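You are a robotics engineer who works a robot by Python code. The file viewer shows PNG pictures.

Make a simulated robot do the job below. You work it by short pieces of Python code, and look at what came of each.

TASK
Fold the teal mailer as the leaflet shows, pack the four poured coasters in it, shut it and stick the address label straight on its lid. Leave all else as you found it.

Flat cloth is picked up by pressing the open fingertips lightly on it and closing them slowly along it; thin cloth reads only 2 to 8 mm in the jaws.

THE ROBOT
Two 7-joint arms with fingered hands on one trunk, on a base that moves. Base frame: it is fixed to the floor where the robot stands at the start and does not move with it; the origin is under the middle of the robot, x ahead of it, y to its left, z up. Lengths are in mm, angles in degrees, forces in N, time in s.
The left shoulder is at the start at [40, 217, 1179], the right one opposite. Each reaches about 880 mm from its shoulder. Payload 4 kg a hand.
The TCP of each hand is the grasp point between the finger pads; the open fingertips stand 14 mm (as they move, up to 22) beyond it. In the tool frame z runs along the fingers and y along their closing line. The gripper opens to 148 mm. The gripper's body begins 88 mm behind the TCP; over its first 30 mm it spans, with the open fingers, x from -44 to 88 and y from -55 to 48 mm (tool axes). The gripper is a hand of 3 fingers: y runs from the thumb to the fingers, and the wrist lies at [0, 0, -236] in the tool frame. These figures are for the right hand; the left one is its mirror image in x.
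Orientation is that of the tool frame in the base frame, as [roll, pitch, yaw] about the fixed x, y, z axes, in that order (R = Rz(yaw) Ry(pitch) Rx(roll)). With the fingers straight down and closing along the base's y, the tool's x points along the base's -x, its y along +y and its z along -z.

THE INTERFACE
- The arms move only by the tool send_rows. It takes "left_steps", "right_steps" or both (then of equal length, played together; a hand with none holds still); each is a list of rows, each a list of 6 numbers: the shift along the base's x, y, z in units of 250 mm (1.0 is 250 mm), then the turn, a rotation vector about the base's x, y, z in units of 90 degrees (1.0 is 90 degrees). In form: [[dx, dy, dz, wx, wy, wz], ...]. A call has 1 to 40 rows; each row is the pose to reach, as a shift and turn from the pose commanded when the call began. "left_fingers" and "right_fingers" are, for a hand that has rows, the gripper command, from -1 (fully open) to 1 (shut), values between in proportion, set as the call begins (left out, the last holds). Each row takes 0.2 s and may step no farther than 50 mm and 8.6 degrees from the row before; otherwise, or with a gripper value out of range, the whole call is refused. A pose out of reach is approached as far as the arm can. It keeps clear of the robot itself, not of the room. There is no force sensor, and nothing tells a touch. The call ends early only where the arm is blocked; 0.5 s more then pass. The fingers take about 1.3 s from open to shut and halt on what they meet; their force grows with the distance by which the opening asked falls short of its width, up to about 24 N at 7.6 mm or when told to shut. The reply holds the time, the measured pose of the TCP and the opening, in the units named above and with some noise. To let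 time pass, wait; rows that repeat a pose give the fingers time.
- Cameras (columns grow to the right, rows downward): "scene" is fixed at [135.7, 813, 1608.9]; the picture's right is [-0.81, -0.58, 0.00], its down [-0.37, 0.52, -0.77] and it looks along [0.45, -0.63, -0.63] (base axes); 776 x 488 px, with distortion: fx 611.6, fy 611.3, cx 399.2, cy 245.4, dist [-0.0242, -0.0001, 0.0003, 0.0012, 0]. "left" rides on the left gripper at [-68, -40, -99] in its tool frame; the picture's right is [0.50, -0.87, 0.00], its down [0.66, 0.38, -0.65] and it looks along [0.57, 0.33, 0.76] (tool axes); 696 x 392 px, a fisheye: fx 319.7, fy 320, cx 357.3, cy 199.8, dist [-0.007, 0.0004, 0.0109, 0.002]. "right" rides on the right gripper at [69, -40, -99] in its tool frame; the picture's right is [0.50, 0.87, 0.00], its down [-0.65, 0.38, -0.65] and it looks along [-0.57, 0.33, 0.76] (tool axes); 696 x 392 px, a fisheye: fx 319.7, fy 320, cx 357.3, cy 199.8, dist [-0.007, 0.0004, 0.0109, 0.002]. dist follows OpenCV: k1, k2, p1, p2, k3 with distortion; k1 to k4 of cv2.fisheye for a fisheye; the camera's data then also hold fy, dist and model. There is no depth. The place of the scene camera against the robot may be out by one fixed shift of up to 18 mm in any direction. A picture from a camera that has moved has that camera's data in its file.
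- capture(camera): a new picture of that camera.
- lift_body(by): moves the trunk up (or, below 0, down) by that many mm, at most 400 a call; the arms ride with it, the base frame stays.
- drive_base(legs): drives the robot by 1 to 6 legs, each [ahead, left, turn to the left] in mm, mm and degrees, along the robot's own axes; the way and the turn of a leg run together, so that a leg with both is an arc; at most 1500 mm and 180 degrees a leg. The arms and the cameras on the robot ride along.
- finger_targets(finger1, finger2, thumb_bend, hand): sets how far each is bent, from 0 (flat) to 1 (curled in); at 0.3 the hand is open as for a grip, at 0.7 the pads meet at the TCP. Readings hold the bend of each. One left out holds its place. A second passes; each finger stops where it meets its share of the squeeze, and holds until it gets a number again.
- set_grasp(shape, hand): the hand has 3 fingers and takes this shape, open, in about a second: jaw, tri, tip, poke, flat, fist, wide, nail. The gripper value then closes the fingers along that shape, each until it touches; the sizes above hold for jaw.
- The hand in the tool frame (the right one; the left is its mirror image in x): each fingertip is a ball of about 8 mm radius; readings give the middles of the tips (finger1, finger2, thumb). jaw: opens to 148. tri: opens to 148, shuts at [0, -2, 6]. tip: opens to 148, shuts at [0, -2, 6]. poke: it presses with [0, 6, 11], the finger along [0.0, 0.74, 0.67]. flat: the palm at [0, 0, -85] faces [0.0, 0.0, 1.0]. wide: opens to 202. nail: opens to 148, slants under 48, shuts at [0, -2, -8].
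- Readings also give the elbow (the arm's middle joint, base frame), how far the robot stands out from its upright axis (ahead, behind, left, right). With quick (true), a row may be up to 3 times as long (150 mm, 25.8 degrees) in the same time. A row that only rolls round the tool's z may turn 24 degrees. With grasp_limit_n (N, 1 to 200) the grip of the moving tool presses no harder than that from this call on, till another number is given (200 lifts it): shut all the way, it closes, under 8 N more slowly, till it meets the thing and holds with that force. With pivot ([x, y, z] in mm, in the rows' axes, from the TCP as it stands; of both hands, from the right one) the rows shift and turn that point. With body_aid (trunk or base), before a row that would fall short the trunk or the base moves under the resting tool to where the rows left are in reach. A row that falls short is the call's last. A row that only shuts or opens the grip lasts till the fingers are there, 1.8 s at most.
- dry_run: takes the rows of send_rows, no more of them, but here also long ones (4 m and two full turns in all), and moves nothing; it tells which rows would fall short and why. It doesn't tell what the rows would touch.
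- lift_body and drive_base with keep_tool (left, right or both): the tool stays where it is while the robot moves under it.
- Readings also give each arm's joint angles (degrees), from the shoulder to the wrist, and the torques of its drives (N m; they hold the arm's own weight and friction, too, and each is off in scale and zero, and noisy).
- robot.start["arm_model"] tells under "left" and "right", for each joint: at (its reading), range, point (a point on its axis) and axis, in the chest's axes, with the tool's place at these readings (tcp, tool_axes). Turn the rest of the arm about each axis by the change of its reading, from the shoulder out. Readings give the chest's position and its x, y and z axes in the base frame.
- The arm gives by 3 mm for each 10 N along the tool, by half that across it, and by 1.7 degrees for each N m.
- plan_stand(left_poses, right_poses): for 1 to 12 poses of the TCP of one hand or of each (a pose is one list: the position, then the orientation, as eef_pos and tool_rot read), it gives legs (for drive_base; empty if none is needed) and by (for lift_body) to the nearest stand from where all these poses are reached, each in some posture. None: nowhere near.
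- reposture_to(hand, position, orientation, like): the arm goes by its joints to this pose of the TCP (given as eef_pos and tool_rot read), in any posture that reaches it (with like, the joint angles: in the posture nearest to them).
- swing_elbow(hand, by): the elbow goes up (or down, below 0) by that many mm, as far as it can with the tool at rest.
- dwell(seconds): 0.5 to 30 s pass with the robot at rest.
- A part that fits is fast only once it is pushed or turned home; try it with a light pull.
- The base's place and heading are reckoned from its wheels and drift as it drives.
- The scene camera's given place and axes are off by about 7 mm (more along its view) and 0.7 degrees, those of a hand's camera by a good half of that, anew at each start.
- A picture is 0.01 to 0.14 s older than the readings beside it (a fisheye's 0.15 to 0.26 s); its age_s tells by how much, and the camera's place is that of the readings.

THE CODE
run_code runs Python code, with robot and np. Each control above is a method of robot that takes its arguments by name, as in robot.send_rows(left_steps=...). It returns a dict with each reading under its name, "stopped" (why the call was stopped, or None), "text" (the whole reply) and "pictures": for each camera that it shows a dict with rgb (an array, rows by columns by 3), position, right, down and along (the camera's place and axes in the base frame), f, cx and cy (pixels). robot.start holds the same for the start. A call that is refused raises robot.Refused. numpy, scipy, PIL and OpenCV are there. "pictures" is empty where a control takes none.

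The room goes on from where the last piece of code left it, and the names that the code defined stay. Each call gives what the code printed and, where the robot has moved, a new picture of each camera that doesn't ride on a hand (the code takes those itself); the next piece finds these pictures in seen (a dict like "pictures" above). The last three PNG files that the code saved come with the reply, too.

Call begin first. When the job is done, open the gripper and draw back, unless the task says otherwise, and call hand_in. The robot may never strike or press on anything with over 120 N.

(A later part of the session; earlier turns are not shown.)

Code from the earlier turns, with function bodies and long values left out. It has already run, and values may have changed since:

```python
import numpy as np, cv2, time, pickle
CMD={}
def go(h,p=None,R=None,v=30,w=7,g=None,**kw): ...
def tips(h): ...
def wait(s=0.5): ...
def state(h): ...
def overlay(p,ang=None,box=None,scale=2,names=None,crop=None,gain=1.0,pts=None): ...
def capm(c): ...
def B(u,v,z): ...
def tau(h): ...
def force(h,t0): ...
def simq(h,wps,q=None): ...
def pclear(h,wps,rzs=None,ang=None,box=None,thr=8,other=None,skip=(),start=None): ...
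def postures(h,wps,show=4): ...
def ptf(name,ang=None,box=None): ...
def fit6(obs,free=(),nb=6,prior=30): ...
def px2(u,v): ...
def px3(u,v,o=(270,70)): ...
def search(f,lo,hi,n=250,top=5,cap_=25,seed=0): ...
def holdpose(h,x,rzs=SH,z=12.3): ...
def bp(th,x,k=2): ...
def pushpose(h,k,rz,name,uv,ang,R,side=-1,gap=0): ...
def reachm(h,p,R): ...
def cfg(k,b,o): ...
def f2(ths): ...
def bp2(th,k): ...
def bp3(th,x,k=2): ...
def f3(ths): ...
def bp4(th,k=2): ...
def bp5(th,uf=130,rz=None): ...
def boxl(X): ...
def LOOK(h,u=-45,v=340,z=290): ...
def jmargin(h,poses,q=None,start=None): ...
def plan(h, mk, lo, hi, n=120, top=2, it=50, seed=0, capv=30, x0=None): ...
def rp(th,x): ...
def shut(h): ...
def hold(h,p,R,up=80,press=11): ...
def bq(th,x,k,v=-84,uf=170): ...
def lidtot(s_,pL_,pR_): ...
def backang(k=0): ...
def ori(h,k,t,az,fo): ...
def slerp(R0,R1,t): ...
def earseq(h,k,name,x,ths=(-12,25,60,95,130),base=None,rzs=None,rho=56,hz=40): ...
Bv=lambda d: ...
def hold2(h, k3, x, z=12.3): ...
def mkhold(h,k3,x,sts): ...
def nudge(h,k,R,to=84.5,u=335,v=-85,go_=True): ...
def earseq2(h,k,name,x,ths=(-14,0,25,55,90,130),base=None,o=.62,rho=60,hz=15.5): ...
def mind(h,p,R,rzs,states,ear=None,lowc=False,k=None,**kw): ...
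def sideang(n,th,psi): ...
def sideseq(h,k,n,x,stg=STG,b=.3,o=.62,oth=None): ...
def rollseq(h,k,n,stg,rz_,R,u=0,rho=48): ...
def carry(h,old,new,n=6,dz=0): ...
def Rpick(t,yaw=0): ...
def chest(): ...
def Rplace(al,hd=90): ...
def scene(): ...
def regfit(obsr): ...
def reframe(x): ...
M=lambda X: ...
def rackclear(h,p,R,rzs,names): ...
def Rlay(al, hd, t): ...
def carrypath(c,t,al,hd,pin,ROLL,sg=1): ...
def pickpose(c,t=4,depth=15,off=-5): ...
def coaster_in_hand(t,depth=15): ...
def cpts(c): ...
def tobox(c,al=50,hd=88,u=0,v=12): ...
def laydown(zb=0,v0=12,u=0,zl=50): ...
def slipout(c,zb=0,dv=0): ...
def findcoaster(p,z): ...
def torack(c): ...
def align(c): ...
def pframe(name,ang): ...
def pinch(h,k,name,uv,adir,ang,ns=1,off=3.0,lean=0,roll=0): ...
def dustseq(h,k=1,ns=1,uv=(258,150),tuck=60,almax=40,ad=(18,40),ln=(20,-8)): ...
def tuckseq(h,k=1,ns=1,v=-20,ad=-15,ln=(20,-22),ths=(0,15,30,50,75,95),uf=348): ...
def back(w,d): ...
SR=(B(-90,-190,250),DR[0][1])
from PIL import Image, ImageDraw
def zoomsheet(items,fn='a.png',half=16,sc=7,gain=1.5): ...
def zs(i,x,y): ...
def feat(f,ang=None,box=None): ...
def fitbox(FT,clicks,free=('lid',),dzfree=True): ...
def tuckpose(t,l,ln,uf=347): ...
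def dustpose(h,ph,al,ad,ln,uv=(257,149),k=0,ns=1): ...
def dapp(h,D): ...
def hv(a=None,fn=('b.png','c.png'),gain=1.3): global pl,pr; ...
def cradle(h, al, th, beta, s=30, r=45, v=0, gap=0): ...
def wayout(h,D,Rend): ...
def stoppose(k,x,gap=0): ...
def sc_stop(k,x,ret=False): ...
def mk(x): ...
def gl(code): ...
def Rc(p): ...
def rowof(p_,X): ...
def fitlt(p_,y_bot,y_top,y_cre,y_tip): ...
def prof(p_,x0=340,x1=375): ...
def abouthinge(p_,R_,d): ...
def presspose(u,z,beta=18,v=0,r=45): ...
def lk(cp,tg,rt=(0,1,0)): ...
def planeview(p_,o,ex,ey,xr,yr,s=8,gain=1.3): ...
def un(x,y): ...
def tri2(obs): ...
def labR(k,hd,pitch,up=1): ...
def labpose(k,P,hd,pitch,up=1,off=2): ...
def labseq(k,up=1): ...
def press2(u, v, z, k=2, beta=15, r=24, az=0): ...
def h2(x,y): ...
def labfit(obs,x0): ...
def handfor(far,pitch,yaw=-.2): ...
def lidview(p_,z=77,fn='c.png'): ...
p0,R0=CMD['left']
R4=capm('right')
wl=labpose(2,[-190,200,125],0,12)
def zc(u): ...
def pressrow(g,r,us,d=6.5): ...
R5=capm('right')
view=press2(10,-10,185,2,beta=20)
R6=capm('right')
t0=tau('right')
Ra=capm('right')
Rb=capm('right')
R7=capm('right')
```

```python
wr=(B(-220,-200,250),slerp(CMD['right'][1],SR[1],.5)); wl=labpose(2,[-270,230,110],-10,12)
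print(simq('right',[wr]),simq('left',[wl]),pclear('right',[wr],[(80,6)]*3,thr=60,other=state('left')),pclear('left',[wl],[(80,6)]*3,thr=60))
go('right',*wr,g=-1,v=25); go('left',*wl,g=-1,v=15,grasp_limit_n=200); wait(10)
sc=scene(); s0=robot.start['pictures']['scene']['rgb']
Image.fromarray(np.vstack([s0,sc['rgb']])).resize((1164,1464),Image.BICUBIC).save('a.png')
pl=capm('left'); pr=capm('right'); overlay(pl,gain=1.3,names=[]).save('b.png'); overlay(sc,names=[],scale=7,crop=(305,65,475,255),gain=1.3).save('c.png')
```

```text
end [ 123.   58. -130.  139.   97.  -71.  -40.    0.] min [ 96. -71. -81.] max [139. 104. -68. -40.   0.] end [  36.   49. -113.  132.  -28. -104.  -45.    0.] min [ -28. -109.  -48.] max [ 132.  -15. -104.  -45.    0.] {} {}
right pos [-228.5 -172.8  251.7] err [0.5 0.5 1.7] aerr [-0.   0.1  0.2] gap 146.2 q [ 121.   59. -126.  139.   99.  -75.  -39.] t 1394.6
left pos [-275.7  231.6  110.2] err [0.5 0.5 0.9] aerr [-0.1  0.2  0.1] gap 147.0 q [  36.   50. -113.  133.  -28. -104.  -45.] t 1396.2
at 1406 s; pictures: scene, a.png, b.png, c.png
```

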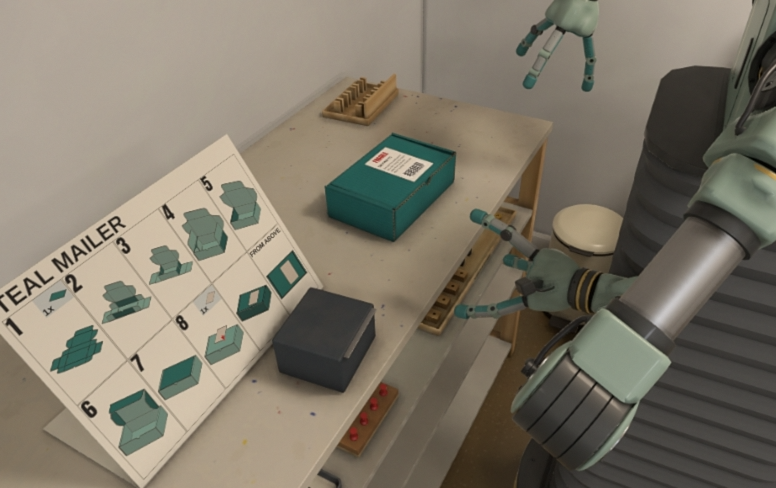

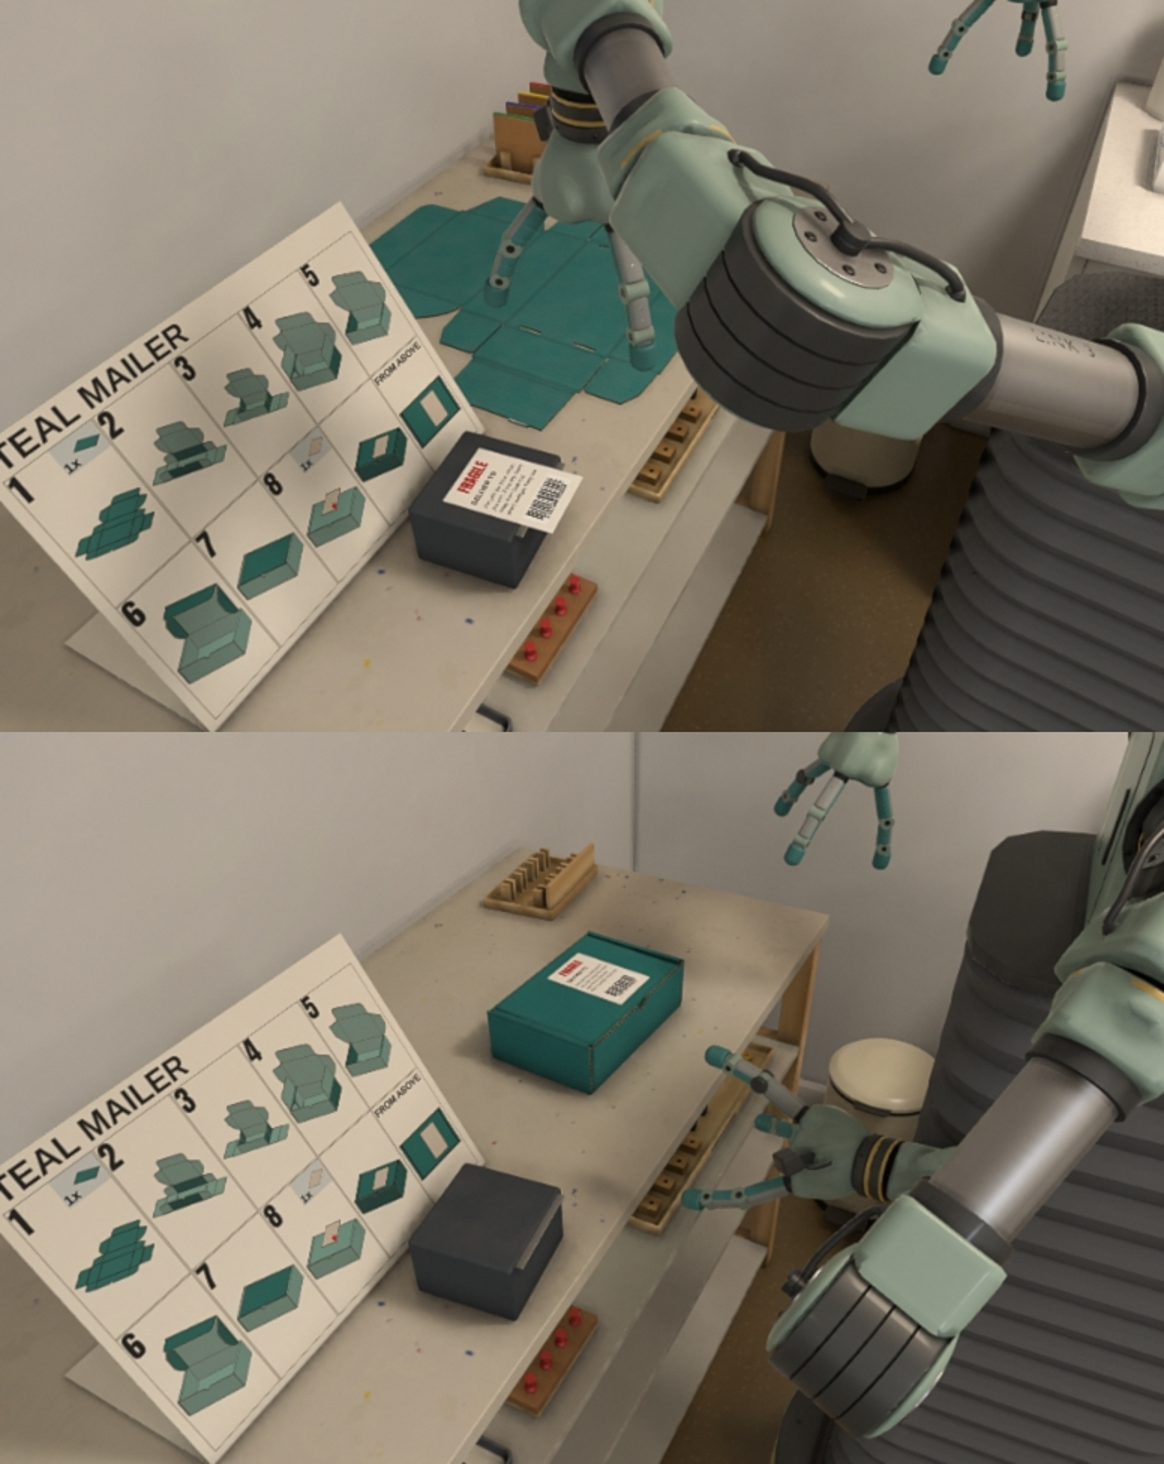

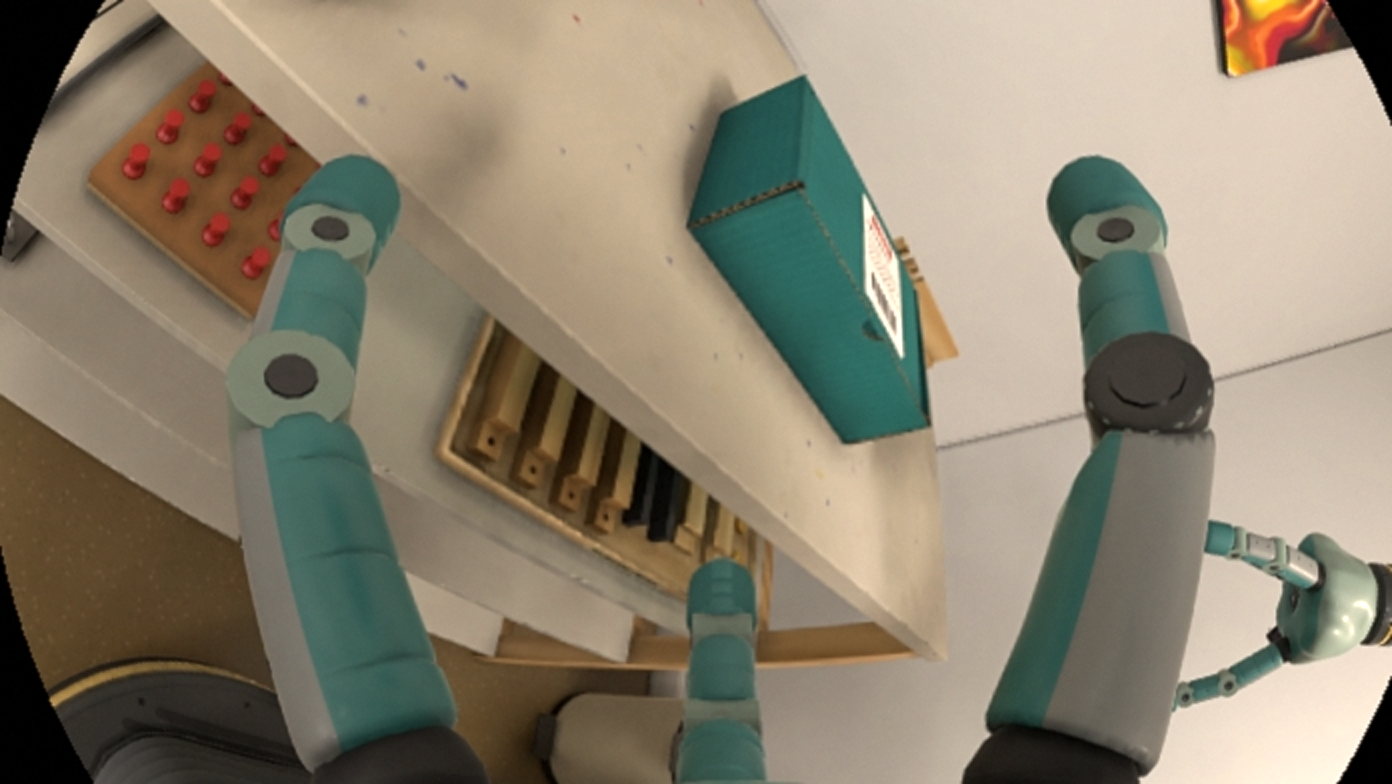

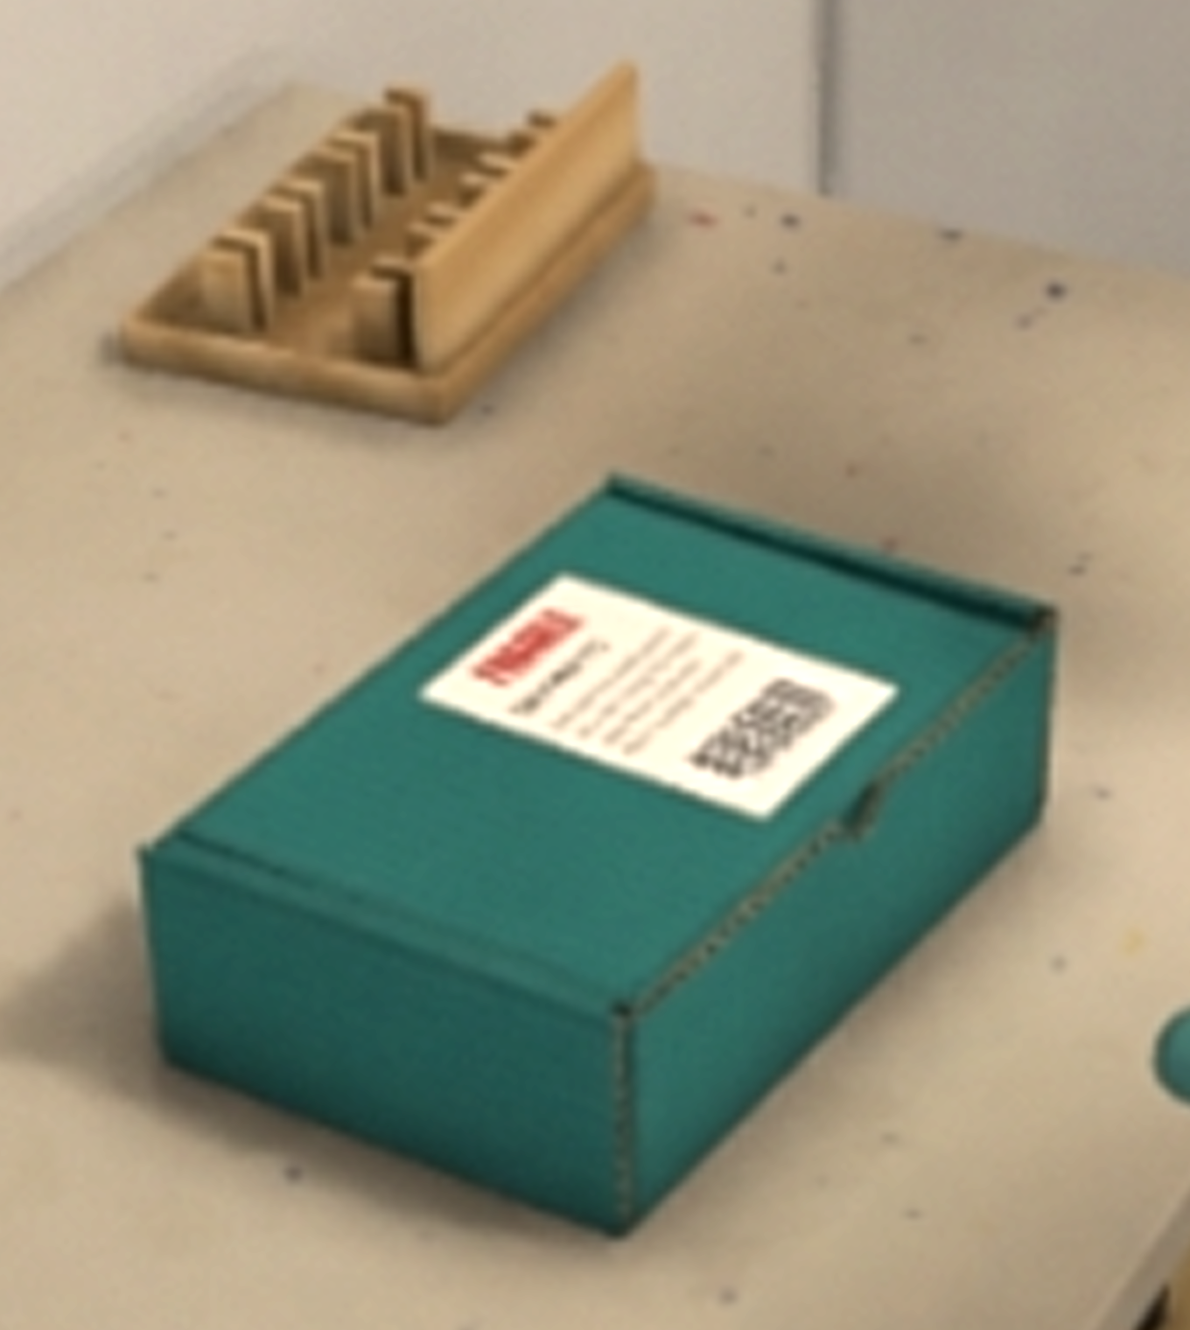

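Request:
hand_in()

```text
Handed in.
```

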